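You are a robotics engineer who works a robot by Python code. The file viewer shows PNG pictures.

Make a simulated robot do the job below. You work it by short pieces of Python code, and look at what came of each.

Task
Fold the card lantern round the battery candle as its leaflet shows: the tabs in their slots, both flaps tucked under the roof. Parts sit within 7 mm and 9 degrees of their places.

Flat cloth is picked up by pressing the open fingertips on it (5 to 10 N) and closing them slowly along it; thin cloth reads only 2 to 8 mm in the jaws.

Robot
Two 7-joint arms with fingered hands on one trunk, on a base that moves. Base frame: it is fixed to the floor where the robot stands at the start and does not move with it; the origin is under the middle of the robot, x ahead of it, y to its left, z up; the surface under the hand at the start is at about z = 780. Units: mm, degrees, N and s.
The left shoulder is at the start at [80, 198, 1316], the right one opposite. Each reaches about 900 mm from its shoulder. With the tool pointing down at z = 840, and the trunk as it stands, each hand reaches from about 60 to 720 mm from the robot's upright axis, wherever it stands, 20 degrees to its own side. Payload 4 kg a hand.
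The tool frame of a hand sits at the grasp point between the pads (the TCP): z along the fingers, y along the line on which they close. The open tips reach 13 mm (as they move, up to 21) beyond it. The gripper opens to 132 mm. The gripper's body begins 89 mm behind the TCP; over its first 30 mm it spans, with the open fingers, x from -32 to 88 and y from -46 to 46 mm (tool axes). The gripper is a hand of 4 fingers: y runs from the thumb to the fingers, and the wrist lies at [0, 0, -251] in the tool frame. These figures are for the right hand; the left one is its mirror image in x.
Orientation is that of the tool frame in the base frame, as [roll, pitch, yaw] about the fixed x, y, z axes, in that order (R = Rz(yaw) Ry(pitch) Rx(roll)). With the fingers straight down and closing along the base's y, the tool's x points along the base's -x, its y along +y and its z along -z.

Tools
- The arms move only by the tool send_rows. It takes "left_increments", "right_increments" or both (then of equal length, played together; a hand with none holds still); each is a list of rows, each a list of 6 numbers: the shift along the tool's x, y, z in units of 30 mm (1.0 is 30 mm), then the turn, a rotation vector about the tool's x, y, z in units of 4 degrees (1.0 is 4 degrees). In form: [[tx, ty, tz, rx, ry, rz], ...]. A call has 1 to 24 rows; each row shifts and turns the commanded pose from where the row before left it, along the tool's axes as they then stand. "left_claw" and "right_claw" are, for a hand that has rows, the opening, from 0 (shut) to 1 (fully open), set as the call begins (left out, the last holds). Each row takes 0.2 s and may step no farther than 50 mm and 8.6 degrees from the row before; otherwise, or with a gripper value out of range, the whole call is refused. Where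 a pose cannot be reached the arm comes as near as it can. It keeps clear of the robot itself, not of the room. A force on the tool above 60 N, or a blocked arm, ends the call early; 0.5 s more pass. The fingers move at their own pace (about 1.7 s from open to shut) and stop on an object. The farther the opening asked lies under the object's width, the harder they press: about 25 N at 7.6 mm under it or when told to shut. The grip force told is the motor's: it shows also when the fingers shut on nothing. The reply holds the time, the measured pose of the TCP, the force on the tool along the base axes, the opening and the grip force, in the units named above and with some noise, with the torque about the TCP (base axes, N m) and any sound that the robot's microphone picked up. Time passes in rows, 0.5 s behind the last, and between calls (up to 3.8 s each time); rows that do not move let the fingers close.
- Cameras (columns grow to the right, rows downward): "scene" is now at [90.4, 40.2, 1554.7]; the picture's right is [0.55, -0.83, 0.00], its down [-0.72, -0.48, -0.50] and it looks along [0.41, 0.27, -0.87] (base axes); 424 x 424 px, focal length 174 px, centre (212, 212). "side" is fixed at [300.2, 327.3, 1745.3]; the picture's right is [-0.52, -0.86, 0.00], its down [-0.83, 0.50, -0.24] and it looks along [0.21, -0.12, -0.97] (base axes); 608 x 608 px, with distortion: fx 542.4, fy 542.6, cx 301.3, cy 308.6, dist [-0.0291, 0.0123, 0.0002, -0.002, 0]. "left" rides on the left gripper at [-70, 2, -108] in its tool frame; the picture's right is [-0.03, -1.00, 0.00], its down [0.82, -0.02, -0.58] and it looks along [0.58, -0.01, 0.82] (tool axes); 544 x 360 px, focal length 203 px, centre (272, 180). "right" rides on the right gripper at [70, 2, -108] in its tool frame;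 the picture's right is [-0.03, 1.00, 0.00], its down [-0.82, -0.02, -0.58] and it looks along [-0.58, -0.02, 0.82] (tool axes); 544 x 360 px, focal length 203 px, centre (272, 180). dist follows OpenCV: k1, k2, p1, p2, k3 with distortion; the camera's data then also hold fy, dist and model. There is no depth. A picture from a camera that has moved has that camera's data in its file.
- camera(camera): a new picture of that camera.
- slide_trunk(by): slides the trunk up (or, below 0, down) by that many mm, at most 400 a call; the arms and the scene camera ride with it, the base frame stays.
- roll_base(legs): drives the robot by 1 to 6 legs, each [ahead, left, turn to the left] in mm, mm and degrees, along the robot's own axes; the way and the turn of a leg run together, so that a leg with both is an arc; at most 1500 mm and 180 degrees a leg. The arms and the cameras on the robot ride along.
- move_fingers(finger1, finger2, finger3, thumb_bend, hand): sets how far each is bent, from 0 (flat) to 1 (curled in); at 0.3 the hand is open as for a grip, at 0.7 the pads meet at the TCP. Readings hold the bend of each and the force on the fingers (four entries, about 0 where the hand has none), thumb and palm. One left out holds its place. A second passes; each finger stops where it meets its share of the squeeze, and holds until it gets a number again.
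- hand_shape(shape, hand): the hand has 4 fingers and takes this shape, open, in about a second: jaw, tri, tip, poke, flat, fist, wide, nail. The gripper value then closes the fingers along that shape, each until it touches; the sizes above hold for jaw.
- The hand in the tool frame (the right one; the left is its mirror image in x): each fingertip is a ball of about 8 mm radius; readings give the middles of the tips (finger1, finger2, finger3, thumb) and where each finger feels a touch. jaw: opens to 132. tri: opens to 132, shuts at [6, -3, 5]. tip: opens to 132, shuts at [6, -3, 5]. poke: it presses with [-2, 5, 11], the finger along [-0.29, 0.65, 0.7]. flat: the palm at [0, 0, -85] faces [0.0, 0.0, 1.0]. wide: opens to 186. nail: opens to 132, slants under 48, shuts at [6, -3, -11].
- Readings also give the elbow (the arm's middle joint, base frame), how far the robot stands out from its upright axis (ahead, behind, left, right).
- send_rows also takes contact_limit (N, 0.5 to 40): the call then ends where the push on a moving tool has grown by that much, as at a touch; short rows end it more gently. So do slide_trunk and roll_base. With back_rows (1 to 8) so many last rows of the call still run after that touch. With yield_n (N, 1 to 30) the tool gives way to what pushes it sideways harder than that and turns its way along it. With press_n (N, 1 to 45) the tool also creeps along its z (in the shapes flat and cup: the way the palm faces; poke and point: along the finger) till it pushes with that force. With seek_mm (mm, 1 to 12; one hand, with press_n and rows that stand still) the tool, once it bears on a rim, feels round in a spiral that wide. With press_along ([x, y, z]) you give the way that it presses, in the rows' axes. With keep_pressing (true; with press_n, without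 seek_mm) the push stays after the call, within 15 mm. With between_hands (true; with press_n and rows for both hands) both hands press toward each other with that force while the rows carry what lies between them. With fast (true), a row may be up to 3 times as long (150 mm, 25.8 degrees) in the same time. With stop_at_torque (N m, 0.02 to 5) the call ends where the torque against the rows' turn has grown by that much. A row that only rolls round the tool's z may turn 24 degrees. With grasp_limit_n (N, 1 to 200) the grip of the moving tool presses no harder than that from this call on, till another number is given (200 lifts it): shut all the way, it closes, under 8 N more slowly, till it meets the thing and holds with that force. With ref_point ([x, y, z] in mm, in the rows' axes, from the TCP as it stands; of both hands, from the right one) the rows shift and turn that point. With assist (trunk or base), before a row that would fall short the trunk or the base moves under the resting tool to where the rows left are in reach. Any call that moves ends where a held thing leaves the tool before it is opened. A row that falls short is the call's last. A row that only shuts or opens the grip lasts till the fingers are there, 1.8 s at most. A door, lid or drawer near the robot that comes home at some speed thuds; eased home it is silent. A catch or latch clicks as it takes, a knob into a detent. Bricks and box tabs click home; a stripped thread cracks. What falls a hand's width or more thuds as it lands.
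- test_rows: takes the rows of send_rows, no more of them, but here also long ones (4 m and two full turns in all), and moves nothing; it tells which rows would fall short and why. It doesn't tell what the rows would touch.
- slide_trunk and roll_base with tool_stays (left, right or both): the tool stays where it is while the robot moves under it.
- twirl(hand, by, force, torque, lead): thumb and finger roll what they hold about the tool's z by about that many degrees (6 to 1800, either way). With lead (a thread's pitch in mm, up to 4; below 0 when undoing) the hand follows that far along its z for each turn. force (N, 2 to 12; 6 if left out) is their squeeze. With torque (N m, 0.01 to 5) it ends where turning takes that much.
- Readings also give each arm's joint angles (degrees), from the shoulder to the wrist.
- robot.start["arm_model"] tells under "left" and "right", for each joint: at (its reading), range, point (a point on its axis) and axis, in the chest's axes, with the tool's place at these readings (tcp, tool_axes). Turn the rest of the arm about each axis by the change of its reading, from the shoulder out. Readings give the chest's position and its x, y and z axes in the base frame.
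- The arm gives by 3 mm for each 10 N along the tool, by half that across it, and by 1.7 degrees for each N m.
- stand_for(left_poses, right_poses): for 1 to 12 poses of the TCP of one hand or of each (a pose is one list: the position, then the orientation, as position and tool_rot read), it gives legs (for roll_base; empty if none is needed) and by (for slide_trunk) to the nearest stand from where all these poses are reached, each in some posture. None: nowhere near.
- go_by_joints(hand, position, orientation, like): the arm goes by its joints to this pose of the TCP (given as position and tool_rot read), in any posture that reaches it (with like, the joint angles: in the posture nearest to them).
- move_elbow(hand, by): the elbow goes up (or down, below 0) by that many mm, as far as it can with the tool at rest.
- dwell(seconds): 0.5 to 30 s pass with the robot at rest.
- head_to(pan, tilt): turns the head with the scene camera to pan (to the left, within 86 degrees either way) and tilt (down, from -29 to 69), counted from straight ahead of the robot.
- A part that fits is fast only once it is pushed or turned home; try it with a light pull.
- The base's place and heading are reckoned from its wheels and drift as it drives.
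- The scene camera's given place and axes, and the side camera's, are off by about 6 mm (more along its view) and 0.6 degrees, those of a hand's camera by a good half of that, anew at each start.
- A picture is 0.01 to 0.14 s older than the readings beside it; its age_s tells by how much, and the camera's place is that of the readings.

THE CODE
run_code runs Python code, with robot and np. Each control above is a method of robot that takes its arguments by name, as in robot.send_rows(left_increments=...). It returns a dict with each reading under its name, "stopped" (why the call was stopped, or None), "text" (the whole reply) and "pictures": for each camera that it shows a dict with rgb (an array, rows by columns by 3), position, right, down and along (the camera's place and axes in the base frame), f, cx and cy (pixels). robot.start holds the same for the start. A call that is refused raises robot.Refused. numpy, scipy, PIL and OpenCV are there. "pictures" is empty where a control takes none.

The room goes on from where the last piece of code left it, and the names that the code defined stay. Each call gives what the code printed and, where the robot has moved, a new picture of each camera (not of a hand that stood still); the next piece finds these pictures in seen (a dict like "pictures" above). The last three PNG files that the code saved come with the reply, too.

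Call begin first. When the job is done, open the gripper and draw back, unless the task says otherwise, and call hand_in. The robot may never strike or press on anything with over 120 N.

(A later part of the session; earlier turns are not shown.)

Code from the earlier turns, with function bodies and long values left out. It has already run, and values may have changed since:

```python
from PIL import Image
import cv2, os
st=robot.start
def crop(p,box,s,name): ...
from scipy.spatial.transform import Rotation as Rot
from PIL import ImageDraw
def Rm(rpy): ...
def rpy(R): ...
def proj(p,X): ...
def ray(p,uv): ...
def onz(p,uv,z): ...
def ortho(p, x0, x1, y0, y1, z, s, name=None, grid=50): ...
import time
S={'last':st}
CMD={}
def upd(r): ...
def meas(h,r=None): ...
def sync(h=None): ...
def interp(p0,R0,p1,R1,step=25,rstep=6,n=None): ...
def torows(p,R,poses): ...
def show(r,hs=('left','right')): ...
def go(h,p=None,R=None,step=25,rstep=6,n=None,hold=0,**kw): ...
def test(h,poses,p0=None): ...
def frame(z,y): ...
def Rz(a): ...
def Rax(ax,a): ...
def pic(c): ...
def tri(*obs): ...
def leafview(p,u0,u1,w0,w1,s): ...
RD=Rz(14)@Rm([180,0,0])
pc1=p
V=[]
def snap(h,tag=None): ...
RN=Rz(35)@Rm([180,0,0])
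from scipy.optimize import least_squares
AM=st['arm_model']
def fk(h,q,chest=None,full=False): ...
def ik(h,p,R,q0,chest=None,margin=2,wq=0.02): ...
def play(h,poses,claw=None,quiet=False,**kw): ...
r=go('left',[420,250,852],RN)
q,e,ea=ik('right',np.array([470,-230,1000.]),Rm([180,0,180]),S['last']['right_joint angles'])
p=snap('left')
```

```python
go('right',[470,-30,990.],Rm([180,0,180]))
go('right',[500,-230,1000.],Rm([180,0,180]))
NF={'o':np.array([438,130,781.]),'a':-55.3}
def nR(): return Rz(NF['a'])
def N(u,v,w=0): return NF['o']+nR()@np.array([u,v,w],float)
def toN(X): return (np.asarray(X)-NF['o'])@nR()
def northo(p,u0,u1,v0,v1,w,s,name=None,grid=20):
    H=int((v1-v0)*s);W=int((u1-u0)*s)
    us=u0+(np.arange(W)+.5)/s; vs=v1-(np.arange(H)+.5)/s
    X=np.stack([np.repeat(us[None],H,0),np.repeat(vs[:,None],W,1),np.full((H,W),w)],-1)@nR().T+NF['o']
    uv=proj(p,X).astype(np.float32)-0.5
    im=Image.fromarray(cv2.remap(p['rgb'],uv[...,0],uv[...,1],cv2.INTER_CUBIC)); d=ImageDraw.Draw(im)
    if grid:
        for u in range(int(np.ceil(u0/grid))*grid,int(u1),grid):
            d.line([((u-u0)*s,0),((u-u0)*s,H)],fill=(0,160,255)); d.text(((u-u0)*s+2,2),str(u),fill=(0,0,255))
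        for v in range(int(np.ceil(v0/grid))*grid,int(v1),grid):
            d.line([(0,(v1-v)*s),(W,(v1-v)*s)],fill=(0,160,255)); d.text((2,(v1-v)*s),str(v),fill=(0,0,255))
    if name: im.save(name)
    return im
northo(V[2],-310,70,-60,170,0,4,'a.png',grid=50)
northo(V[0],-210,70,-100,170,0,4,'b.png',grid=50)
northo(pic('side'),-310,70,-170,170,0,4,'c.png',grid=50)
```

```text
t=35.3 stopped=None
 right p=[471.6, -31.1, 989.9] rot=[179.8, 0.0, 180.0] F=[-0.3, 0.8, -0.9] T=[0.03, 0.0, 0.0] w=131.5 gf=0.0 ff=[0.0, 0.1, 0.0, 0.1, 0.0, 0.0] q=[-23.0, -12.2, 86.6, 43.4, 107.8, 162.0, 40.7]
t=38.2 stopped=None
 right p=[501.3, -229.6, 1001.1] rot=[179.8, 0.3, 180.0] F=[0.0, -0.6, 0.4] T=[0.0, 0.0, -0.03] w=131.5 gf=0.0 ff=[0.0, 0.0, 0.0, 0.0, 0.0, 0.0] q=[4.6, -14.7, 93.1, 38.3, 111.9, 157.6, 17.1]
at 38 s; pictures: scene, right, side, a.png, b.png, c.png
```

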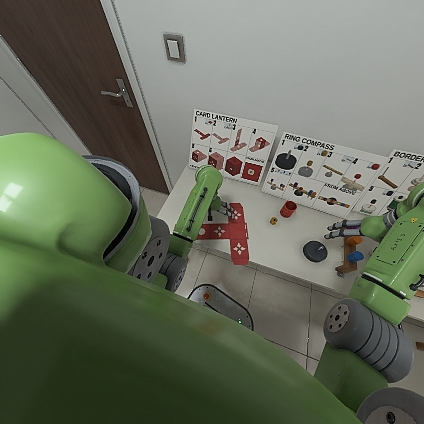

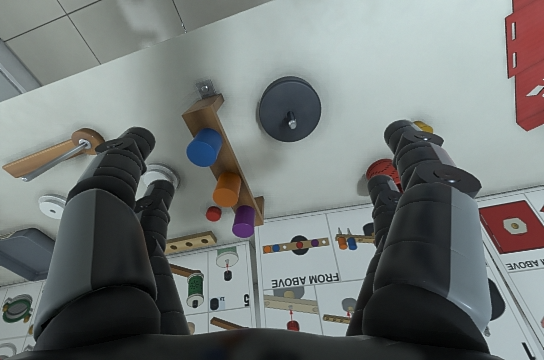

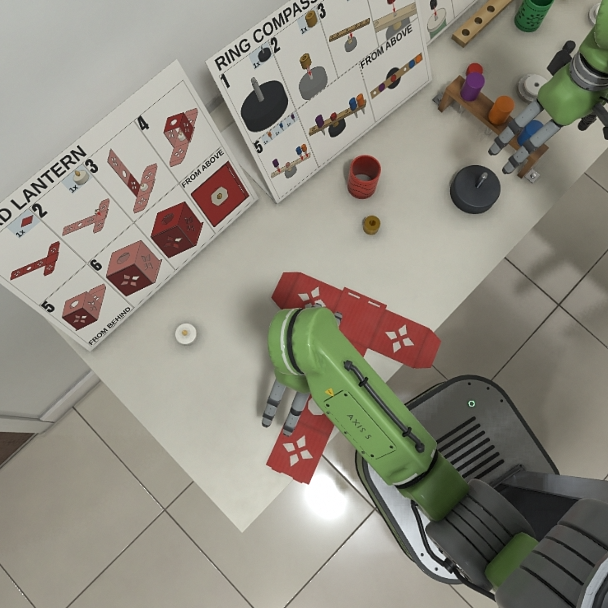

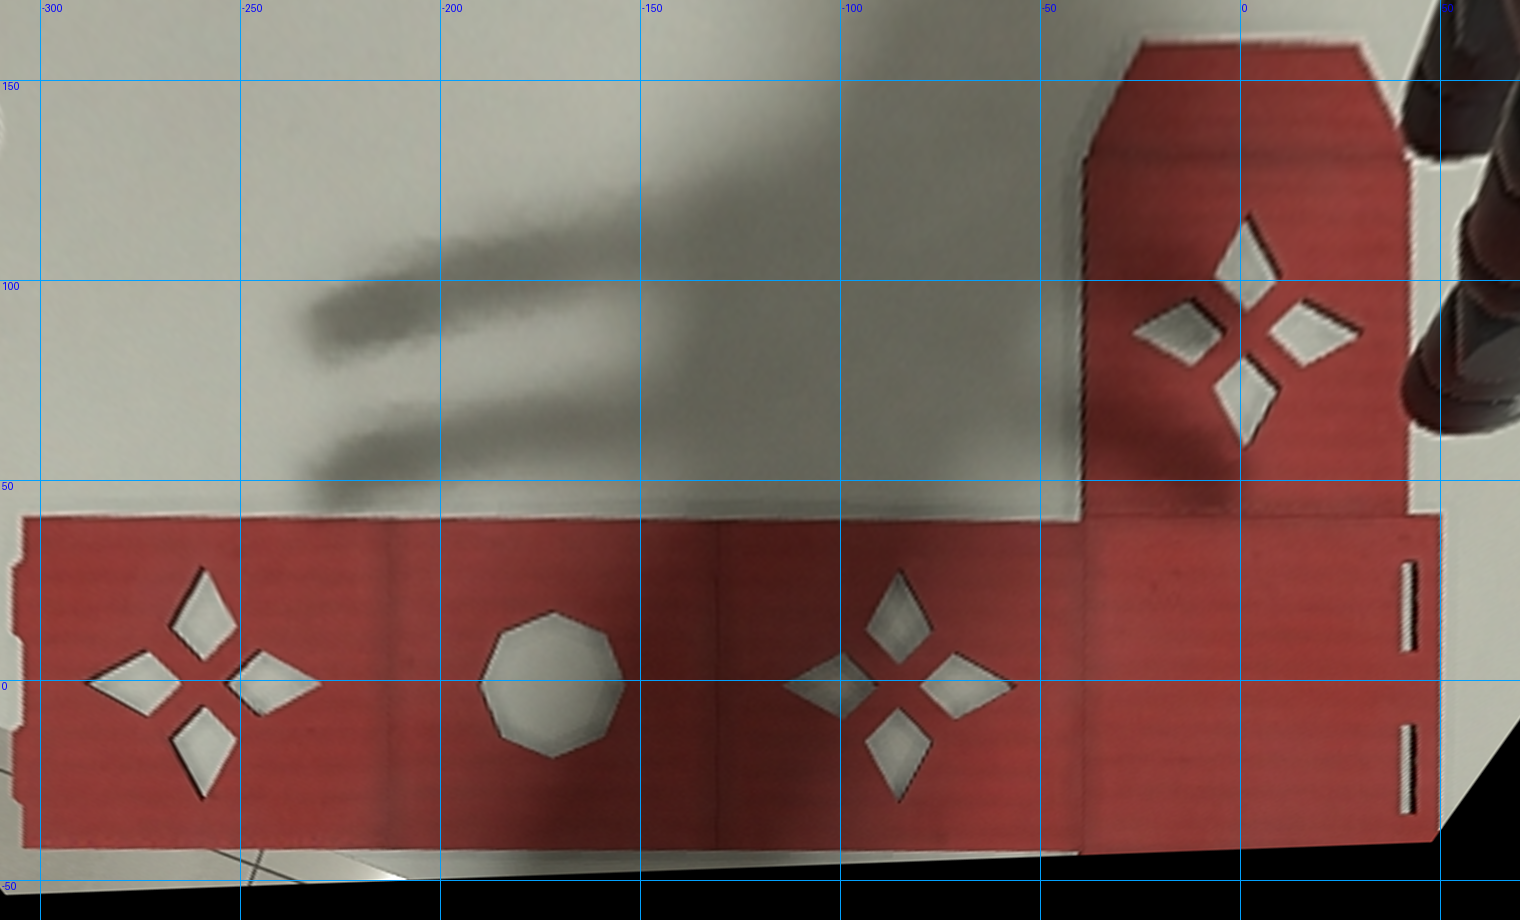

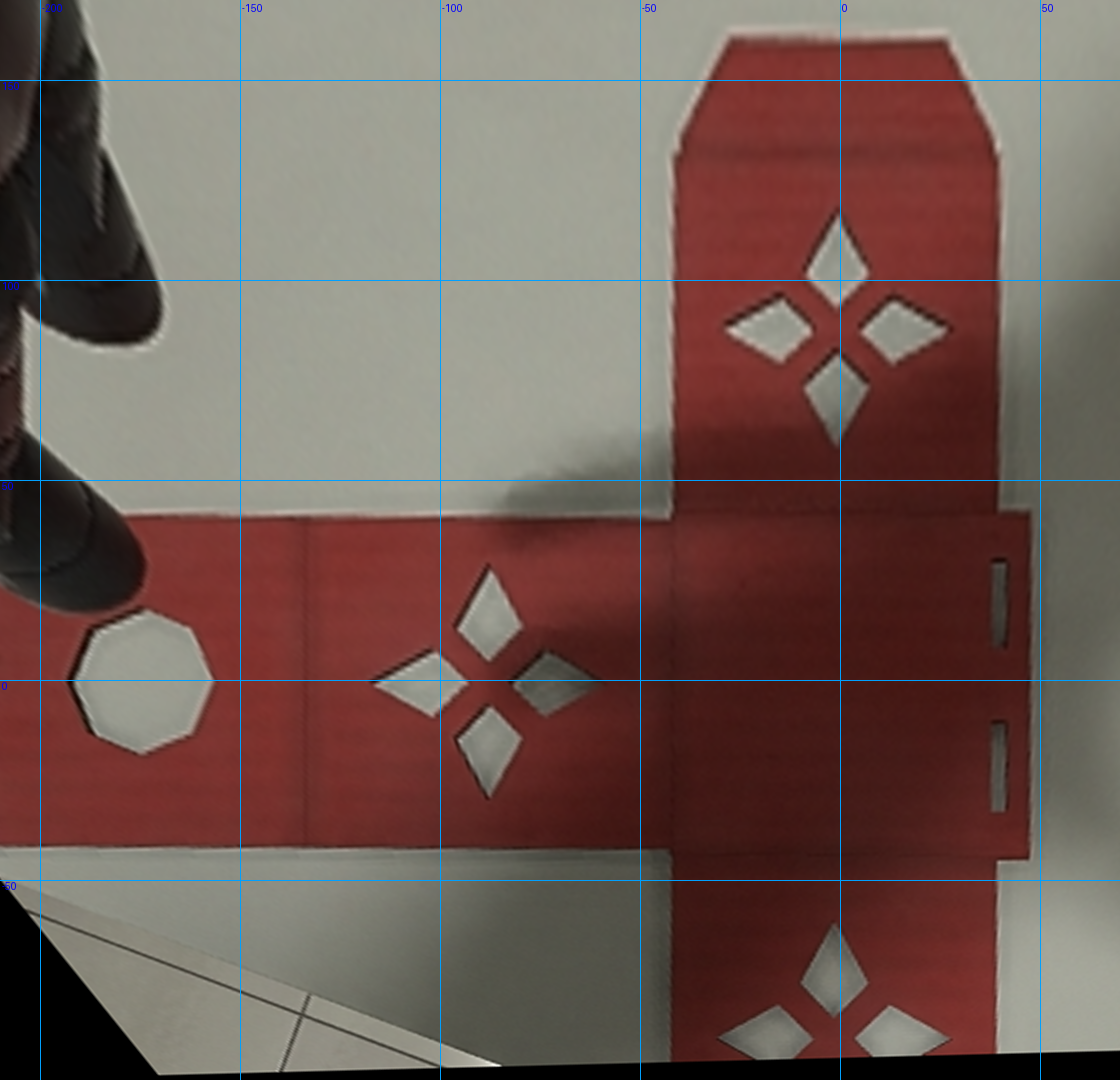

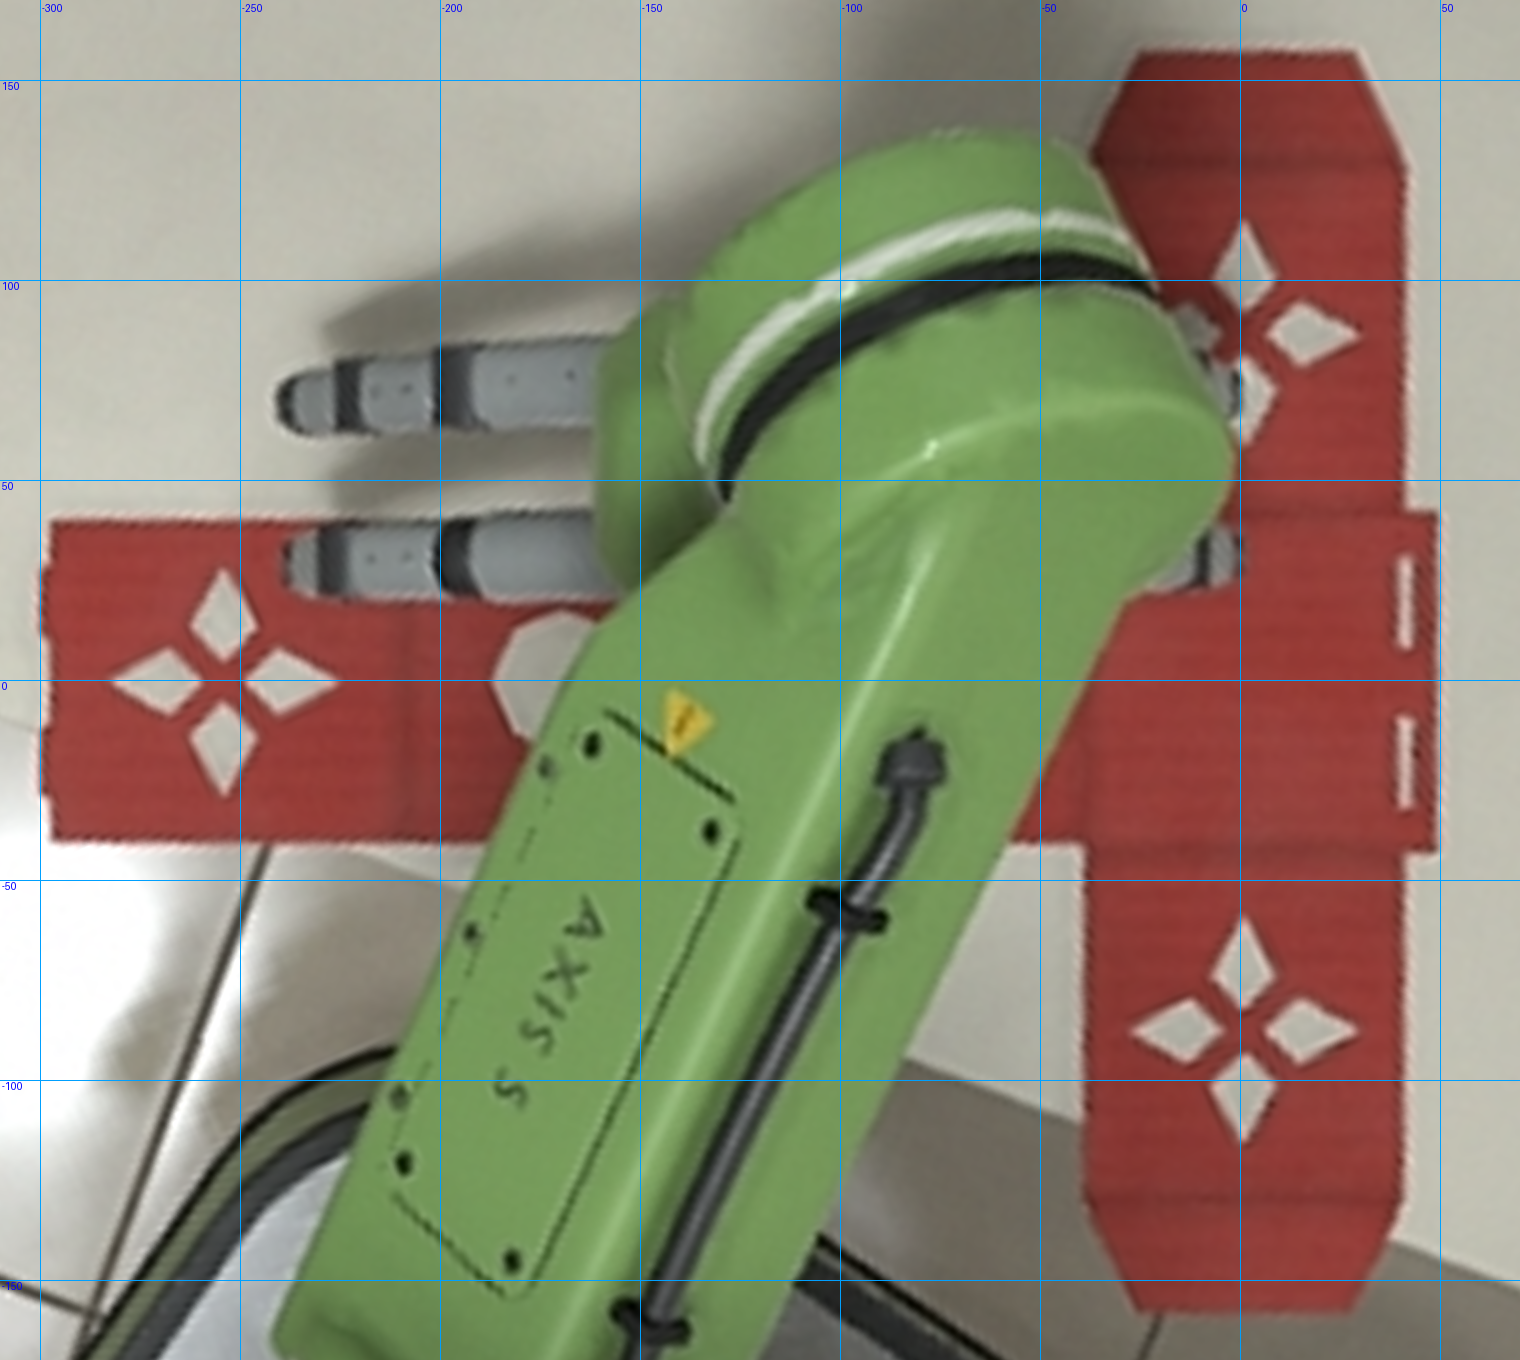

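```python
G={'W':80.,'H':89.}
def chain(a1,a2,a3):
    # hinge points in (u,w) ; angles are fold angles
    P=[np.array([-G['W']/2,0.])];th=0;ds=[]
    for a,L in ((a1,G['H']),(a2,G['W']),(a3,G['H'])):
        th+=a; d=np.array([-np.cos(np.radians(th)),np.sin(np.radians(th))]); ds.append(d); P.append(P[-1]+d*L)
    return P,ds
def gpose(a1,a2,a3,s=50,v=-25):
    P,ds=chain(a1,a2,a3); c=P[2]+ds[2]*s
    x=nR()@np.array([ds[2][0],0,ds[2][1]]); z=nR()@np.array([0,1.,0])
    return N(c[0],v,c[1]),np.stack([x,np.cross(z,x),z],1)
def apath(keys,da=15):
    out=[np.array(keys[0],float)]
    for k in keys[1:]:
        k=np.array(k,float);a=out[-1];n=max(1,int(np.ceil(max(abs((k-a).sum()),np.abs(k-a).max())/da)))
        out+=[a+(k-a)*i/n for i in range(1,n+1)]
    return out
PATH=apath([(0,0,0),(90,5,5),(90,45,45),(85,80,90),(90,90,90)],22)
def chest_at(bu,bv,hd,z):
    b=N(bu,bv); return (np.array([b[0],b[1],z]),Rz(hd))
def ikpath(h,poses,q0,chest):
    qs=[];es=[];q=np.array(q0,float)
    for p,R in poses:
        q,e,ea=ik(h,p,R,q,chest); qs.append(q); es.append(e+ea)
    return np.array(qs),np.array(es)
print(toN([0,0,781]))
poses=[gpose(*a) for a in PATH]
t0=time.time()
for bu,bv,hd,z in [(-60,-620,35,1250),(-60,-680,35,1200),(0,-620,35,1250),(-120,-600,20,1250)]:
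    ch=chest_at(bu,bv,hd,z)
    best=[]
    for q5,q6 in [(30,-60),(-150,60),(-30,60),(150,-60)]:
        for q7 in (-120,0,120):
            q,e,ea=ik('left',*poses[len(poses)//2],[0,-10,50,50,q5,q6,q7],ch)
            if e+ea<1 and not any(np.abs(q[4:]-b[4:]).max()<40 for b in best): best.append(q)
    print(bu,bv,hd,z)
    for q in best:
        m=len(poses)//2
        qa,ea=ikpath('left',poses[m::-1],q,ch); qb,eb=ikpath('left',poses[m:],q,ch)
        print('  start',qa[-1].round(),'mid',q.round(),'end',qb[-1].round(),ea.max().round(1),eb.max().round(1))
    q,e,ea=ik('right',N(0,95,12),frame([0,0,-1],nR()@[0,-1,0]),[0,10,50,40,-45,120,0],ch); print('  right',q.round(),e,ea)
print(time.time()-t0)
```

```text
[-142.47 -434.11    0.  ]
-60 -620 35 1250
  start [  0. -17.  19.  67.  -7.  24.  -5.] mid [-48.  -7.  33.  75. -64. -57. -51.] end [ -48.    2.   29.   40.  -91.  -60. -138.] 0.1 0.0
  start [ -2.  -4. -12. 107. 162.  22. 170.] mid [-48. -20.  65.  47.  77.  55. 113.] end [-48.   0.  51.   8.  48.  64.  21.] 42.9 0.0
  right [  -2.   82.  -24.    4. -162.   59.  -32.] 16.732990040638814 30.255464078005517
-60 -680 35 1200
  start [ 0. -5.  8. 77. -5. 11. -0.] mid [-42.   2.  34.  71. -58. -52. -62.] end [ -43.    7.   31.   39.  -90.  -51. -148.] 0.0 0.0
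  start [ -2.   5. -12. 104. 162.  27. 170.] mid [-42. -12.  71.  36.  83.  49. 109.] end [-43.   6.  55.   4.  50.  56.  20.] 36.8 0.0
  right [  -2.   87.  -24.    4. -162.   57.  -31.] 14.810867203907783 33.17986341093482
0 -620 35 1250
  start [  13.   -1.  -12.   85.  150.  -26. -139.] mid [-41. -14.  32.  85. -62. -49. -57.] end [ -42.   -7.   29.   52.  -94.  -52. -142.] 0.1 0.0
  start [  4.  -4. -12. 106. 162.  21. 170.] mid [-41. -32.  71.  53.  80.  47. 115.] end [-42. -14.  60.  15.  47.  57.  24.] 43.2 0.0
  right [  -8.   82.  -24.    4. -162.   57.  -26.] 12.772984971006322 30.37867368259181
-120 -600 20 1250
  start [   6.  -15.   -7.   92. -149.  -25.  163.] mid [-44. -11.  36.  76. -64. -69. -44.] end [ -44.   -3.   33.   39.  -81.  -72. -137.] 0.1 0.0
  start [  9. -15. -12. 116. 162.  22. 170.] mid [-44. -23.  64.  52.  73.  69. 107.] end [-44.  -5.  54.  11.  53.  75.  12.] 45.9 0.0
  right [ -14.   82.  -24.    4. -162.   55.  -35.] 12.179910619944595 30.549772890090637
17.25865864753723
at 38 s; pictures: none, as the robot has not moved
```

```python
upd(robot.dwell(seconds=0.5)); sync()
go('left',[480,330,880],RD)
upd(robot.hand_shape(shape='jaw',hand='left'))
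for c in (0.6,0.4,0.25,0.15,0.0):
    r=go('left',claw=c,hold=3,quiet=True)
    print(c,r['left_gripper_width'],r['left_finger_force'],r['left_fingertips'],r['left_bend'])
p=snap('left'); crop(p,(136,60,408,360),4,'a.png')
go('left',[480,330,815],RD)
r=go('left',[480,330,785],RD,step=2,contact_limit=3)
r=upd(robot.dwell(seconds=1)); print(r['text'])
```

```text
t=40.2 stopped=None
 left p=[481.2, 329.8, 879.3] rot=[179.8, 0.0, 13.8] F=[0.3, 0.4, 0.2] T=[-0.04, -0.01, -0.03] w=184.8 gf=0.0 ff=[0.0, 0.0, 0.1, 0.1, 0.0, 0.1] q=[18.4, -13.8, 68.0, 52.7, 51.3, -135.9, -43.5]
0.6 77.6 0.0 [[-17.6, 47.4, 5.0], [17.6, 48.0, 5.1], [18.3, -47.5, 5.1], [-17.8, -47.5, 5.3]] [0.46, 0.46, 0.46, 0.47]
0.4 52.7 0.0 [[-18.8, 34.4, 5.9], [18.7, 33.7, 5.2], [17.8, -34.3, 4.8], [-17.5, -34.2, 4.7]] [0.54, 0.54, 0.54, 0.54]
0.25 33.4 0.2 [[-18.9, 23.6, 4.8], [18.4, 24.3, 4.9], [18.8, -24.6, 5.0], [-18.8, -24.3, 4.7]] [0.6, 0.6, 0.6, 0.6]
0.15 19.8 0.0 [[-17.7, 16.9, 4.9], [18.5, 17.2, 4.9], [18.0, -17.4, 5.3], [-18.6, -18.3, 5.5]] [0.64, 0.64, 0.64, 0.64]
0.0 0.0 24.7 [[-17.3, 3.6, 4.9], [17.5, 4.8, 4.6], [17.7, -5.0, 5.2], [-17.9, -5.4, 4.2]] [0.72, 0.72, 0.71, 0.71]
t=50.9 stopped=None
 left p=[481.3, 328.2, 813.0] rot=[179.8, -0.1, 14.0] F=[0.4, 0.2, -0.3] T=[0.02, -0.01, 0.0] w=0.0 gf=25.1 ff=[0.0, 0.0, 0.0, 0.1, 0.1, 0.1] q=[18.3, -11.1, 56.5, 53.7, 42.7, -122.8, -51.7]
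t=53.8 stopped=stopped in row 12 (left hand): the force on the tool changed by as much as was asked; the commanded pose now lies on the row's line, as far along as the tool got
 left p=[480.7, 330.0, 794.3] rot=[179.9, -0.2, 14.0] F=[0.5, -0.1, -0.1] T=[0.01, -0.03, 0.0] w=0.0 gf=25.3 ff=[0.1, 0.1, 0.1, 0.0, 0.0, 0.1] q=[18.3, -10.2, 53.6, 53.4, 40.5, -119.0, -54.0]
clock: 54.8
left_position: [482.1, 330.7, 793.7]
left_tool_rot: [179.9, -0.2, 14.0]
left_force: [0.3, -0.2, 0.5]
left_mean force: [-0.03, -0.15, 0.95]
left_torque: [0.01, 0.01, 0.02]
left_gripper_width: 0.0
left_finger_force: 25.2
left_shape: jaw
left_bend: [0.72, 0.72, 0.71, 0.71]
left_finger forces: [0.0, 0.0, 0.0, 0.0, 0.0, 0.0]
left_fingertips: [[-17.3, 3.6, 4.9], [17.5, 4.8, 4.6], [17.7, -5.0, 5.2], [-17.9, -5.4, 4.2]]
left_joint angles: [18.4, -10.0, 53.4, 53.3, 40.4, -118.8, -54.2]
left_elbow: [184.5, 231.9, 1047.0]
right_position: [500.6, -230.6, 1001.2]
right_tool_rot: [179.8, 0.2, 180.0]
right_force: [0.4, -0.7, 0.4]
right_mean force: [-0.19, -0.11, -0.02]
right_torque: [0.03, -0.02, 0.0]
right_gripper_width: 131.5
right_finger_force: 0.0
right_shape: jaw
right_bend: [0.3, 0.3, 0.3, 0.3]
right_finger forces: [0.1, 0.1, 0.0, 0.1, 0.1, 0.0]
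right_fingertips: [[17.7, 73.9, 5.1], [-17.6, 74.2, 5.1], [-17.9, -74.0, 5.3], [17.9, -73.7, 4.7]]
right_joint angles: [4.6, -14.6, 93.1, 38.1, 111.8, 157.7, 17.0]
right_elbow: [208.3, -205.3, 1149.2]
trunk travel left (down, up): [-718.0, 122.0]
robot x, y, heading: [-0.8, -0.6, -0.1]
stands out: [555.0, 275.0, 388.0, 313.0]
chest position: [2.6, 0.6, 1308.6]
chest axes: [[1.0, 0.0, -0.002], [0.0, 1.0, -0.0001], [0.002, 0.0001, 1.0]]
head pan, tilt: [33.5, 60.1]
stops so far: 1
at 55 s; pictures: scene, left, side, a.png
```

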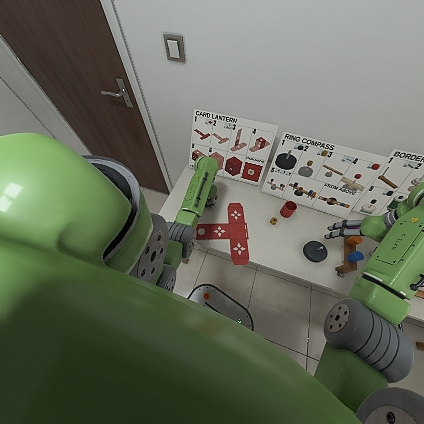

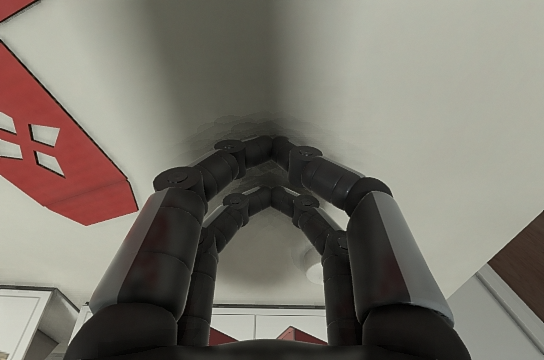

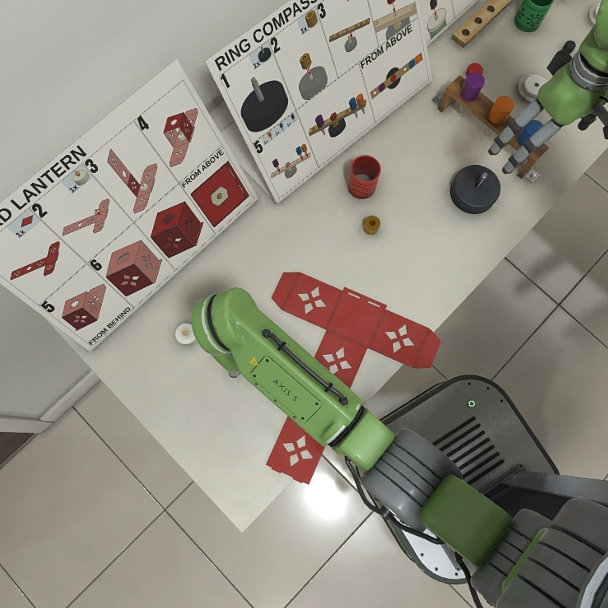

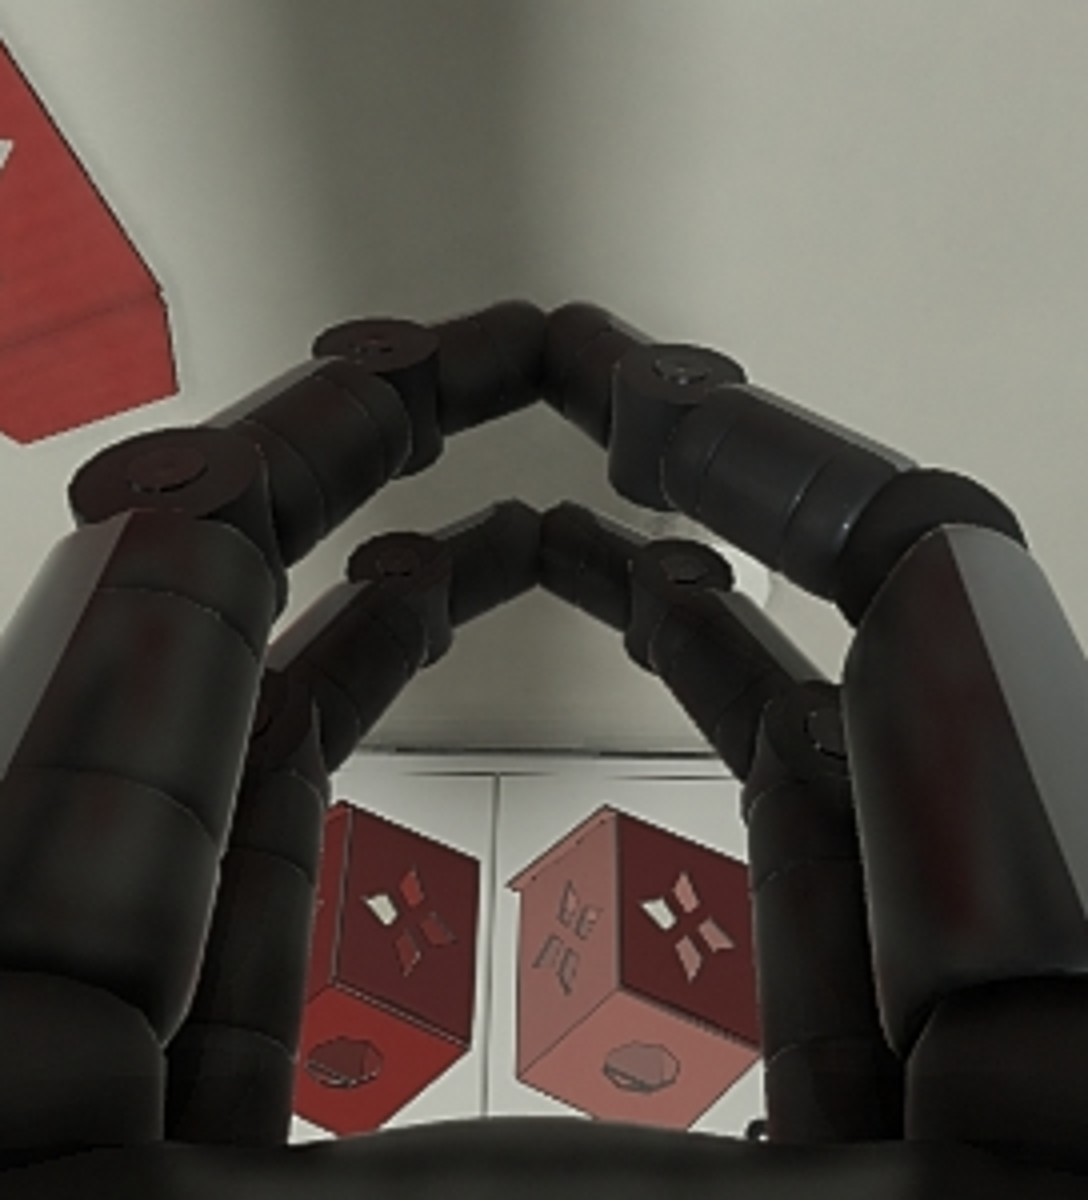

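```python
sync()
go('left',[480,330,880],RD)
upd(robot.hand_shape(shape='wide',hand='left'))
def chk(h,p,R):
    q,e,ea=ik(h,np.array(p,float),R,S['last'][h+'_joint angles']); print('ik',q.round(),round(e,1),round(ea,1)); return e+ea<1
views=[(N(-110,60,95),Rz(-40)@Rm([180,0,0])),(N(-20,70,110),Rz(-60)@Rax([0,1,0],15)@Rm([180,0,0])),(N(-30,60,90),Rz(110)@Rm([180,0,0])),(N(-10,30,80),Rz(30)@Rax([0,1,0],15)@Rm([180,0,0]))]
out=[]
for p_,R_ in views:
    if chk('left',p_,R_):
        r=go('left',p_,R_)
        if r['stopped'] or r.get('short'): break
        out.append(snap('left')['rgb'])
while len(out)<4: out.append(np.zeros((360,544,3),np.uint8))
Image.fromarray(np.vstack([np.hstack(out[:2]),np.hstack(out[2:])])).save('a.png')
```

```text
t=56.2 stopped=None
 left p=[479.5, 328.0, 881.7] rot=[179.9, -0.3, 14.0] F=[1.3, -0.9, -0.4] T=[0.01, 0.01, -0.02] w=0.0 gf=25.1 ff=[0.0, 0.1, 0.1, 0.1, 0.0, 0.0] q=[18.3, -14.5, 68.4, 52.3, 50.0, -134.1, -44.5]
ik [  10.  -28.   66.   73.   56. -143.  -84.] 0.0 0.0
t=60.4 stopped=None
 left p=[423.1, 254.3, 874.8] rot=[-179.6, 0.1, -39.8] F=[-0.2, -0.5, -0.5] T=[-0.01, 0.0, 0.02] w=185.1 gf=0.0 ff=[0.0, 0.1, 0.0, 0.0, 0.0, 0.0] q=[9.2, -30.6, 68.5, 71.7, 54.2, -140.7, -84.7]
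ik [  -9.   -8.   64.   49.   51. -152.  -82.] 0.0 0.0
t=62.5 stopped=None
 left p=[482.0, 185.8, 890.7] rot=[180.0, 15.0, -60.1] F=[0.5, 0.2, -1.3] T=[0.01, -0.02, 0.01] w=185.1 gf=0.0 ff=[0.0, 0.0, 0.0, 0.0, 0.0, 0.0] q=[-9.0, -9.3, 67.0, 46.9, 48.9, -149.8, -83.6]
ik [  -1.  -28.   88.   38.   42. -121.   63.] 0.0 0.0
t=69.6 stopped=None
 left p=[468.5, 188.2, 871.4] rot=[-179.9, 0.1, 109.8] F=[0.1, 0.0, -0.2] T=[-0.01, 0.0, -0.01] w=185.1 gf=0.0 ff=[0.0, 0.1, 0.0, 0.0, 0.0, 0.1] q=[-1.3, -30.3, 92.4, 38.4, 44.1, -125.2, 65.0]
ik [  -1.  -14.   78.   35.   67. -146.    2.] 0.0 0.0
t=73.4 stopped=None
 left p=[455.0, 155.1, 859.8] rot=[179.8, 15.0, 29.6] F=[0.1, -1.6, 0.2] T=[-0.01, 0.01, 0.01] w=185.1 gf=0.0 ff=[0.0, 0.0, 0.0, 0.0, 0.0, 0.0] q=[-1.4, -15.4, 81.8, 31.5, 64.6, -143.1, -0.7]
at 74 s; pictures: scene, left, side, a.png
```

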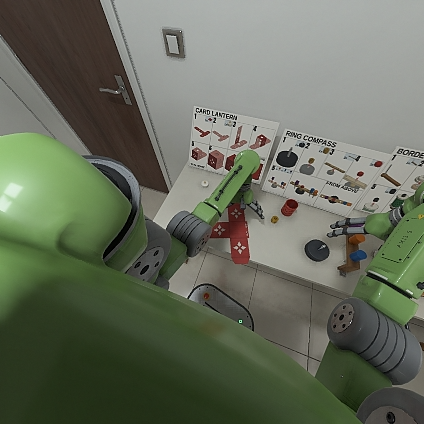

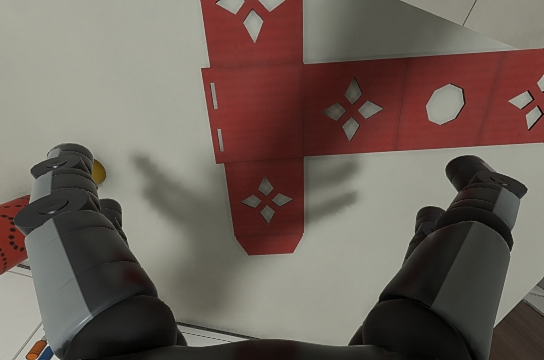

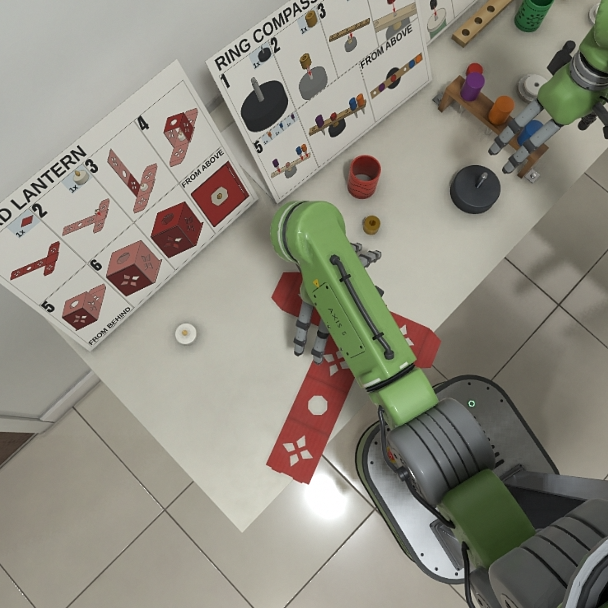

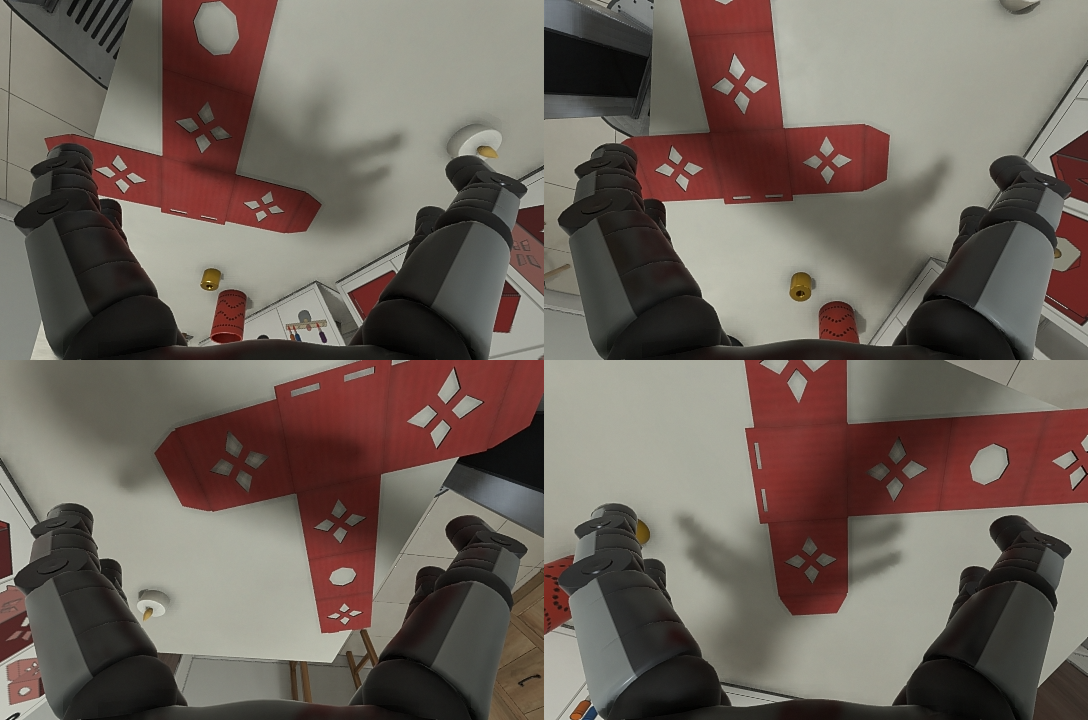

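```python
from scipy.ndimage import map_coordinates, gaussian_filter
DIM=dict(W=80.,H=89.5,Hf=89.,hw=40.3,fv=42.3,lip=48.,Hs=88.,sw=39.5,fl=27.,ft=26.5,s0=38.2,s1=42.2,sv0=9.,sv1=31.,tab=2.2,t=1.5,ro=17.7,d0=5.5,d1=14.,dw=8.3,d2=28.3,sc=45.,scs=44.,scf=44.5)
def star(cx,cy,D):
    out=[]
    for k in range(4):
        c,s=np.cos(k*np.pi/2),np.sin(k*np.pi/2)
        P=np.array([[D['d0'],0],[D['d1'],D['dw']],[D['d2'],0],[D['d1'],-D['dw']]])   # clockwise = hole
        out.append(P@np.array([[c,s],[-s,c]])+[cx,cy])
    return out
def loop(P): return [(np.array(P[i],float),np.array(P[(i+1)%len(P)],float)) for i in range(len(P))]
def line(P): return [(np.array(P[i],float),np.array(P[i+1],float)) for i in range(len(P)-1)]
def panels(D):
    # panel coords: x away from its hinge, y across; free edges, card on the left of each edge
    hw=D['hw'];W=D['W'];P={}
    e=line([(D['sw'],-D['fv']),(D['lip'],-D['fv']),(D['lip'],D['fv']),(D['sw'],D['fv'])])
    for a,b in ((D['sv0'],D['sv1']),(-D['sv1'],-D['sv0'])): e+=loop([(D['s0'],a),(D['s0'],b),(D['s1'],b),(D['s1'],a)])
    P['floor']=(e,[(-W/2,-D['fv']),(D['lip'],-D['fv']),(D['lip'],D['fv']),(-W/2,D['fv'])])
    def rect(L,h): return [(0,-h),(L,-h),(L,h),(0,h)]
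    def sides(L,h): return line([(0,-h),(L,-h)])+line([(L,h),(0,h)])
    P['back']=(sides(D['H'],hw)+sum([loop(x) for x in star(D['sc'],0,D)],[]),rect(D['H'],hw))
    P['roof']=(sides(W,hw)+loop([(W/2+D['ro']*np.cos(-k*np.pi/4),D['ro']*np.sin(-k*np.pi/4)) for k in range(8)]),rect(W,hw))
    L=D['Hf'];T=L+D['tab']
    P['front']=(sides(L,hw)+line([(L,-hw),(L,-30),(T,-28.5),(T,-11.5),(L,-10),(L,10),(T,11.5),(T,28.5),(L,30),(L,hw)])+sum([loop(x) for x in star(D['scf'],0,D)],[]),rect(L,hw))
    for k in ('far','near'):
        P[k]=(sides(D['Hs'],D['sw'])+sum([loop(x) for x in star(D['scs'],0,D)],[]),rect(D['Hs'],D['sw']))
        o=[(0,-D['sw']+.7),(D['fl'],-D['ft']),(D['fl'],D['ft']),(0,D['sw']-.7)]
        P[k+'flap']=(line(o),o)
    return P
ANG=['a1','a2','a3','bf','cf','bn','cn']
def pframes(Z,D):
    # Z: x,y,z(mid plane),yaw,[rx,ry], hinge angles ; returns origin and axes per panel
    R=Rz(Z['yaw'])@Rax([0,1,0],Z.get('ry',0))@Rax([1,0,0],Z.get('rx',0));o=np.array([Z['x'],Z['y'],Z['z']]);F={'floor':(o,R)}
    def ch(par,pos,yaw,a):
        o,R=F[par]; return o+R@np.array([pos[0],pos[1],0.]),R@Rz(yaw)@Rax([0,1,0],-a)
    F['back']=ch('floor',(-D['W']/2,0),180,Z['a1']);F['roof']=ch('back',(D['H'],0),0,Z['a2']);F['front']=ch('roof',(D['W'],0),0,Z['a3'])
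    F['far']=ch('floor',(0,D['fv']),90,Z['bf']);F['farflap']=ch('far',(D['Hs'],0),0,Z['cf'])
    F['near']=ch('floor',(0,-D['fv']),-90,Z['bn']);F['nearflap']=ch('near',(D['Hs'],0),0,Z['cn'])
    return F
NS={}
def samples(Z,D,names=None):
    F=pframes(Z,D);P=panels(D);X=[];Nn=[];Tn=[];Nm=[]
    for k,(edges,_) in P.items():
        if names and k not in names: continue
        o,R=F[k]
        for i,(a,b) in enumerate(edges):
            n=NS.setdefault((k,i),max(1,int(np.linalg.norm(b-a)/4)))
            s=(np.arange(n)+1)/(n+1); q=a+(b-a)*s[:,None]; t=(b-a)/np.linalg.norm(b-a)
            X.append(o+q@R[:,:2].T);Tn.append(np.tile(R[:,:2]@t,(n,1)));Nn.append(np.tile(R[:,2],(n,1)));Nm+=[k]*n
    return np.vstack(X),np.vstack(Tn),np.vstack(Nn),np.array(Nm)
CAL={'left':np.zeros(6),'right':np.zeros(6),'side':np.zeros(6),'scene':np.zeros(6)}
def camname(p):
    return p.get('hand') or ('side' if 'dist' in p else 'scene' if p['rgb'].shape[0]==424 else None)
def cc(p,c=None,ex=None):
    c=CAL[camname(p)] if c is None else c
    M=np.stack([p['right'],p['down'],p['along']],1);U,_,Vt=np.linalg.svd(M);M=U@Vt
    q=dict(p);q['position']=p['position']+M@c[:3];M=M@Rot.from_rotvec(np.radians(c[3:6])).as_matrix()
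    if ex is not None:
        q['position']=q['position']+ex[:3];M=Rot.from_rotvec(np.radians(ex[3:])).as_matrix()@M
    q['right'],q['down'],q['along']=M.T; return q
def silh(p,X,Tn,Nn,t):
    O=np.cross(Tn,Nn);d=p['position']-X
    sg=np.sign((d*Nn).sum(1))*np.where((d*O).sum(1)>0,-1,1)
    return X+Nn*sg[:,None]*t/2,O
def detect(p,X,Tn,Nn,t,rad):
    Xs,O=silh(p,X,Tn,Nn,t);uv=proj(p,Xs);tt=proj(p,Xs+Tn*.5)-uv;tt/=np.linalg.norm(tt,axis=1)[:,None]
    n=np.stack([tt[:,1],-tt[:,0]],1);n*=np.sign(((proj(p,Xs+O*.5)-uv)*n).sum(1))[:,None]
    im=p['rgb'].astype(float);Gc=gaussian_filter(im[...,1],.6);red=gaussian_filter((im[...,0]-im[...,1])/(im.sum(2)+20),.6)
    s=np.arange(-rad-3,rad+3.01,.25);P=uv[:,None]+n[:,None]*s[None,:,None]-.5
    g=map_coordinates(Gc,[P[...,1],P[...,0]],order=1,mode='nearest');rd=map_coordinates(red,[P[...,1],P[...,0]],order=1,mode='nearest')
    dg=np.zeros_like(g);dg[:,2:-2]=g[:,4:]-g[:,:-4]
    ok=np.zeros_like(g,bool);ok[:,10:-10]=(rd[:,:-20]>.15)&(rd[:,20:]<.11)&(g[:,20:]>55)
    sc=np.where(ok,dg,0);i=sc.argmax(1);a=np.arange(len(i));i=np.clip(i,1,len(s)-2)
    H,W=Gc.shape
    good=(sc[a,i]>10)&(uv[:,0]>4)&(uv[:,0]<W-4)&(uv[:,1]>4)&(uv[:,1]<H-4)&(((Xs-p['position'])@p['along'])>20)&(dg[a,i]>=dg[a,i-1])&(dg[a,i]>=dg[a,i+1])
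    w=np.stack([np.maximum(dg[a,np.clip(i+k,0,len(s)-1)],0) for k in range(-3,4)],1); off=s[i]+.25*(w@np.arange(-3,4))/(w.sum(1)+1e-6)
    return good,uv+n*off[:,None],n
def overlay(p,Z,D=None,s=2,box=None,name=None,col=(0,255,255),raw=False):
    D=D or DIM;q=p if raw else cc(p);F=pframes(Z,D);P=panels(D)
    box=box or (0,0,p['rgb'].shape[1],p['rgb'].shape[0])
    im=Image.fromarray(p['rgb']).crop(box);im=im.resize((int(im.width*s),int(im.height*s)),Image.BICUBIC);d=ImageDraw.Draw(im)
    for k,(edges,o_) in P.items():
        o,R=F[k]
        for a,b in edges+loop(o_):
            X=o+np.linspace(a,b,5)@R[:,:2].T
            if ((X-q['position'])@q['along']).min()<15: continue
            uv=(proj(q,X)-box[:2])*s; d.line([tuple(x) for x in uv],fill=col,width=1)
    if name: im.save(name)
    return im
def fit(pics,Z,free,dfree=(),cfree=(),rads=(8,4,2),ex=False,names=None,prior=None,verbose=True):
    Z=dict(Z);D=dict(DIM);C={k:v.copy() for k,v in CAL.items()};E=np.zeros((len(pics),6));Z0=dict(Z)
    def unpack(x):
        i=0
        for k in free: Z[k]=x[i];i+=1
        for k in dfree: D[k]=x[i];i+=1
        for k in cfree: C[k]=x[i:i+6];i+=6
        if ex: E[:]=x[i:].reshape(-1,6)
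    x=np.r_[[Z[k] for k in free],[D[k] for k in dfree],sum([list(C[k]) for k in cfree],[]),E.ravel() if ex else []]
    for rad in rads:
        X,Tn,Nn,Nm=samples(Z,D,names);det=[detect(cc(p,C[camname(p)],E[j]),X,Tn,Nn,D['t'],rad) for j,p in enumerate(pics)]
        def f(x,parts=False):
            unpack(x);X,Tn,Nn,_=samples(Z,D,names);res=[]
            for j,(p,(g,m,n)) in enumerate(zip(pics,det)):
                q=cc(p,C[camname(p)],E[j]);Xs,_=silh(q,X[g],Tn[g],Nn[g],D['t']);res.append(((proj(q,Xs)-m[g])*n[g]).sum(1))
            if parts: return res
            res=[np.sign(r_)*np.sqrt(np.log1p((r_/(rad/4))**2))*(rad/4) for r_ in res]
            for k in cfree: res.append(C[k]/(np.array([3,3,5,.4,.4,.4])*(2 if k in('side','scene') else 1)))
            if ex: res.append((E/np.array([.5,.5,.5,.1,.1,.1])).ravel())
            res.append(np.array([(Z[k]-Z0[k])*(prior or {}).get(k,.003) for k in free]))
            return np.concatenate(res)
        x=least_squares(f,x,max_nfev=15).x
    res=f(x,True)
    if verbose: print({k:round(float(Z[k]),2) for k in free},'n',[len(r_) for r_ in res],'med',[round(float(np.median(np.abs(r_))),2) if len(r_) else None for r_ in res])
    return Z,D,C,E
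Z=dict(x=438.,y=130.,z=781.5,yaw=-55.3,a1=0.,a2=0.,a3=0.,bf=0.,cf=0.,bn=0.,cn=0.)
LV=V[:3]+V[4:]
print(len(LV))
t0=time.time()
Z,D,C,E=fit(LV+[st['pictures']['side'],seen['side']],Z,['x','y','yaw'],cfree=['left','side'],ex=True,rads=(8,4))
CAL.update(C)
Z,D,C,E=fit(LV+[st['pictures']['side'],seen['side']],Z,['x','y','yaw'],dfree=[k for k in DIM],cfree=['left','side'],ex=True,rads=(3,2))
print({k:round(float(v),2) for k,v in D.items()});print(C);print(E,time.time()-t0)
```

```text
7
{'x': 432.98, 'y': 129.04, 'yaw': -55.58} n [370, 351, 408, 376, 346, 474, 411, 449, 336] med [0.23, 0.23, 0.24, 0.18, 0.22, 0.22, 0.23, 0.19, 0.2]
{'x': 432.85, 'y': 128.44, 'yaw': -55.58} n [311, 301, 319, 321, 307, 381, 331, 368, 262] med [0.15, 0.12, 0.12, 0.12, 0.15, 0.11, 0.15, 0.17, 0.15]
{'W': 729.22, 'H': -558.8, 'Hf': -235.69, 'hw': 40.58, 'fv': 42.85, 'lip': 48.09, 'Hs': 89.24, 'sw': 40.06, 'fl': 25.92, 'ft': 26.57, 's0': 38.5, 's1': 42.37, 'sv0': 8.99, 'sv1': 31.05, 'tab': 2.52, 't': 1.75, 'ro': 18.07, 'd0': 4.92, 'd1': 13.68, 'dw': 8.45, 'd2': 29.19, 'sc': -279.4, 'scs': 44.37, 'scf': -279.31}
{'left': array([ 1.28, -3.34,  0.41,  0.2 , -0.17, -0.02]), 'right': array([0., 0., 0., 0., 0., 0.]), 'side': array([ 0.05,  0.14, -3.5 , -0.2 ,  0.16,  0.2 ]), 'scene': array([0., 0., 0., 0., 0., 0.])}
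[[ 0.15 -0.03  0.75  0.05 -0.04  0.03]
 [-0.18 -0.08  0.25  0.04  0.08  0.04]
 [ 0.08  0.43  0.25 -0.01 -0.06 -0.  ]
 [ 0.   -0.17 -0.37  0.03  0.03  0.  ]
 [-0.25 -0.09  0.1  -0.    0.02 -0.06]
 [ 0.54 -0.49  0.44  0.02  0.02 -0.  ]
 [-0.35  0.43 -1.49 -0.08  0.    0.01]
 [-0.    0.    0.01 -0.    0.   -0.  ]
 [-0.   -0.    0.    0.    0.   -0.  ]] 48.012457847595215
at 74 s; pictures: none, as the robot has not moved
```

```python
DIM.update(D);DIM.update(W=80.8,H=89.6,Hf=88.55,sc=44.8,scf=44.9,Hs=87.8,fl=27.35,t=1.8)
CAL.update(C);Z['z']=781.6
Z,D,C,E=fit(LV+[st['pictures']['side'],seen['side']],Z,['x','y','yaw'],cfree=['left','side'],ex=True,rads=(2,))
CAL.update(C);print(CAL)
NF['o']=np.array([Z['x'],Z['y'],Z['z']]);NF['a']=Z['yaw'];G.update(W=DIM['W'],H=DIM['H'])
overlay(V[2],Z,s=2.5,name='a.png')
pc1['hand']='left'
def circ(p,c,r,z,box,s,name=None,im=None):
    q=cc(p)
    im=Image.fromarray(p['rgb']).crop(box);im=im.resize((int(im.width*s),int(im.height*s)),Image.BICUBIC);d=ImageDraw.Draw(im)
    for zz in z:
        a=np.linspace(0,2*np.pi,60);uv=(proj(q,np.stack([c[0]+r*np.cos(a),c[1]+r*np.sin(a),a*0+zz],1))-box[:2])*s
        d.line([tuple(x) for x in uv],fill=(255,0,0))
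    return im
print(onz(cc(pc1),(275.9,128.9),797.7), onz(cc(seen['side']),(185.5,333.5),797.7))
cd=onz(cc(pc1),(275.9,128.9),797.7)
o=[]
for p in (pc1,V[2],V[4],seen['side']):
    u,v=proj(cc(p),cd).astype(int);o.append(np.array(circ(p,cd,19,(780.7,797.7),(u-35,v-35,u+35,v+35),5)))
Image.fromarray(np.hstack(o)).save('b.png')
```

```text
{'x': 432.78, 'y': 128.43, 'yaw': -55.59} n [367, 347, 409, 373, 342, 469, 409, 437, 333] med [0.14, 0.14, 0.12, 0.13, 0.13, 0.12, 0.15, 0.18, 0.17]
{'left': array([ 1.28, -3.29,  0.36,  0.21, -0.18, -0.  ]), 'right': array([0., 0., 0., 0., 0., 0.]), 'side': array([ 0.53, -0.81, -3.51, -0.25,  0.14,  0.21]), 'scene': array([0., 0., 0., 0., 0., 0.])}
[563.53 404.58 797.7 ] [566.26 405.39 797.7 ]
at 74 s; pictures: a.png, b.png
```

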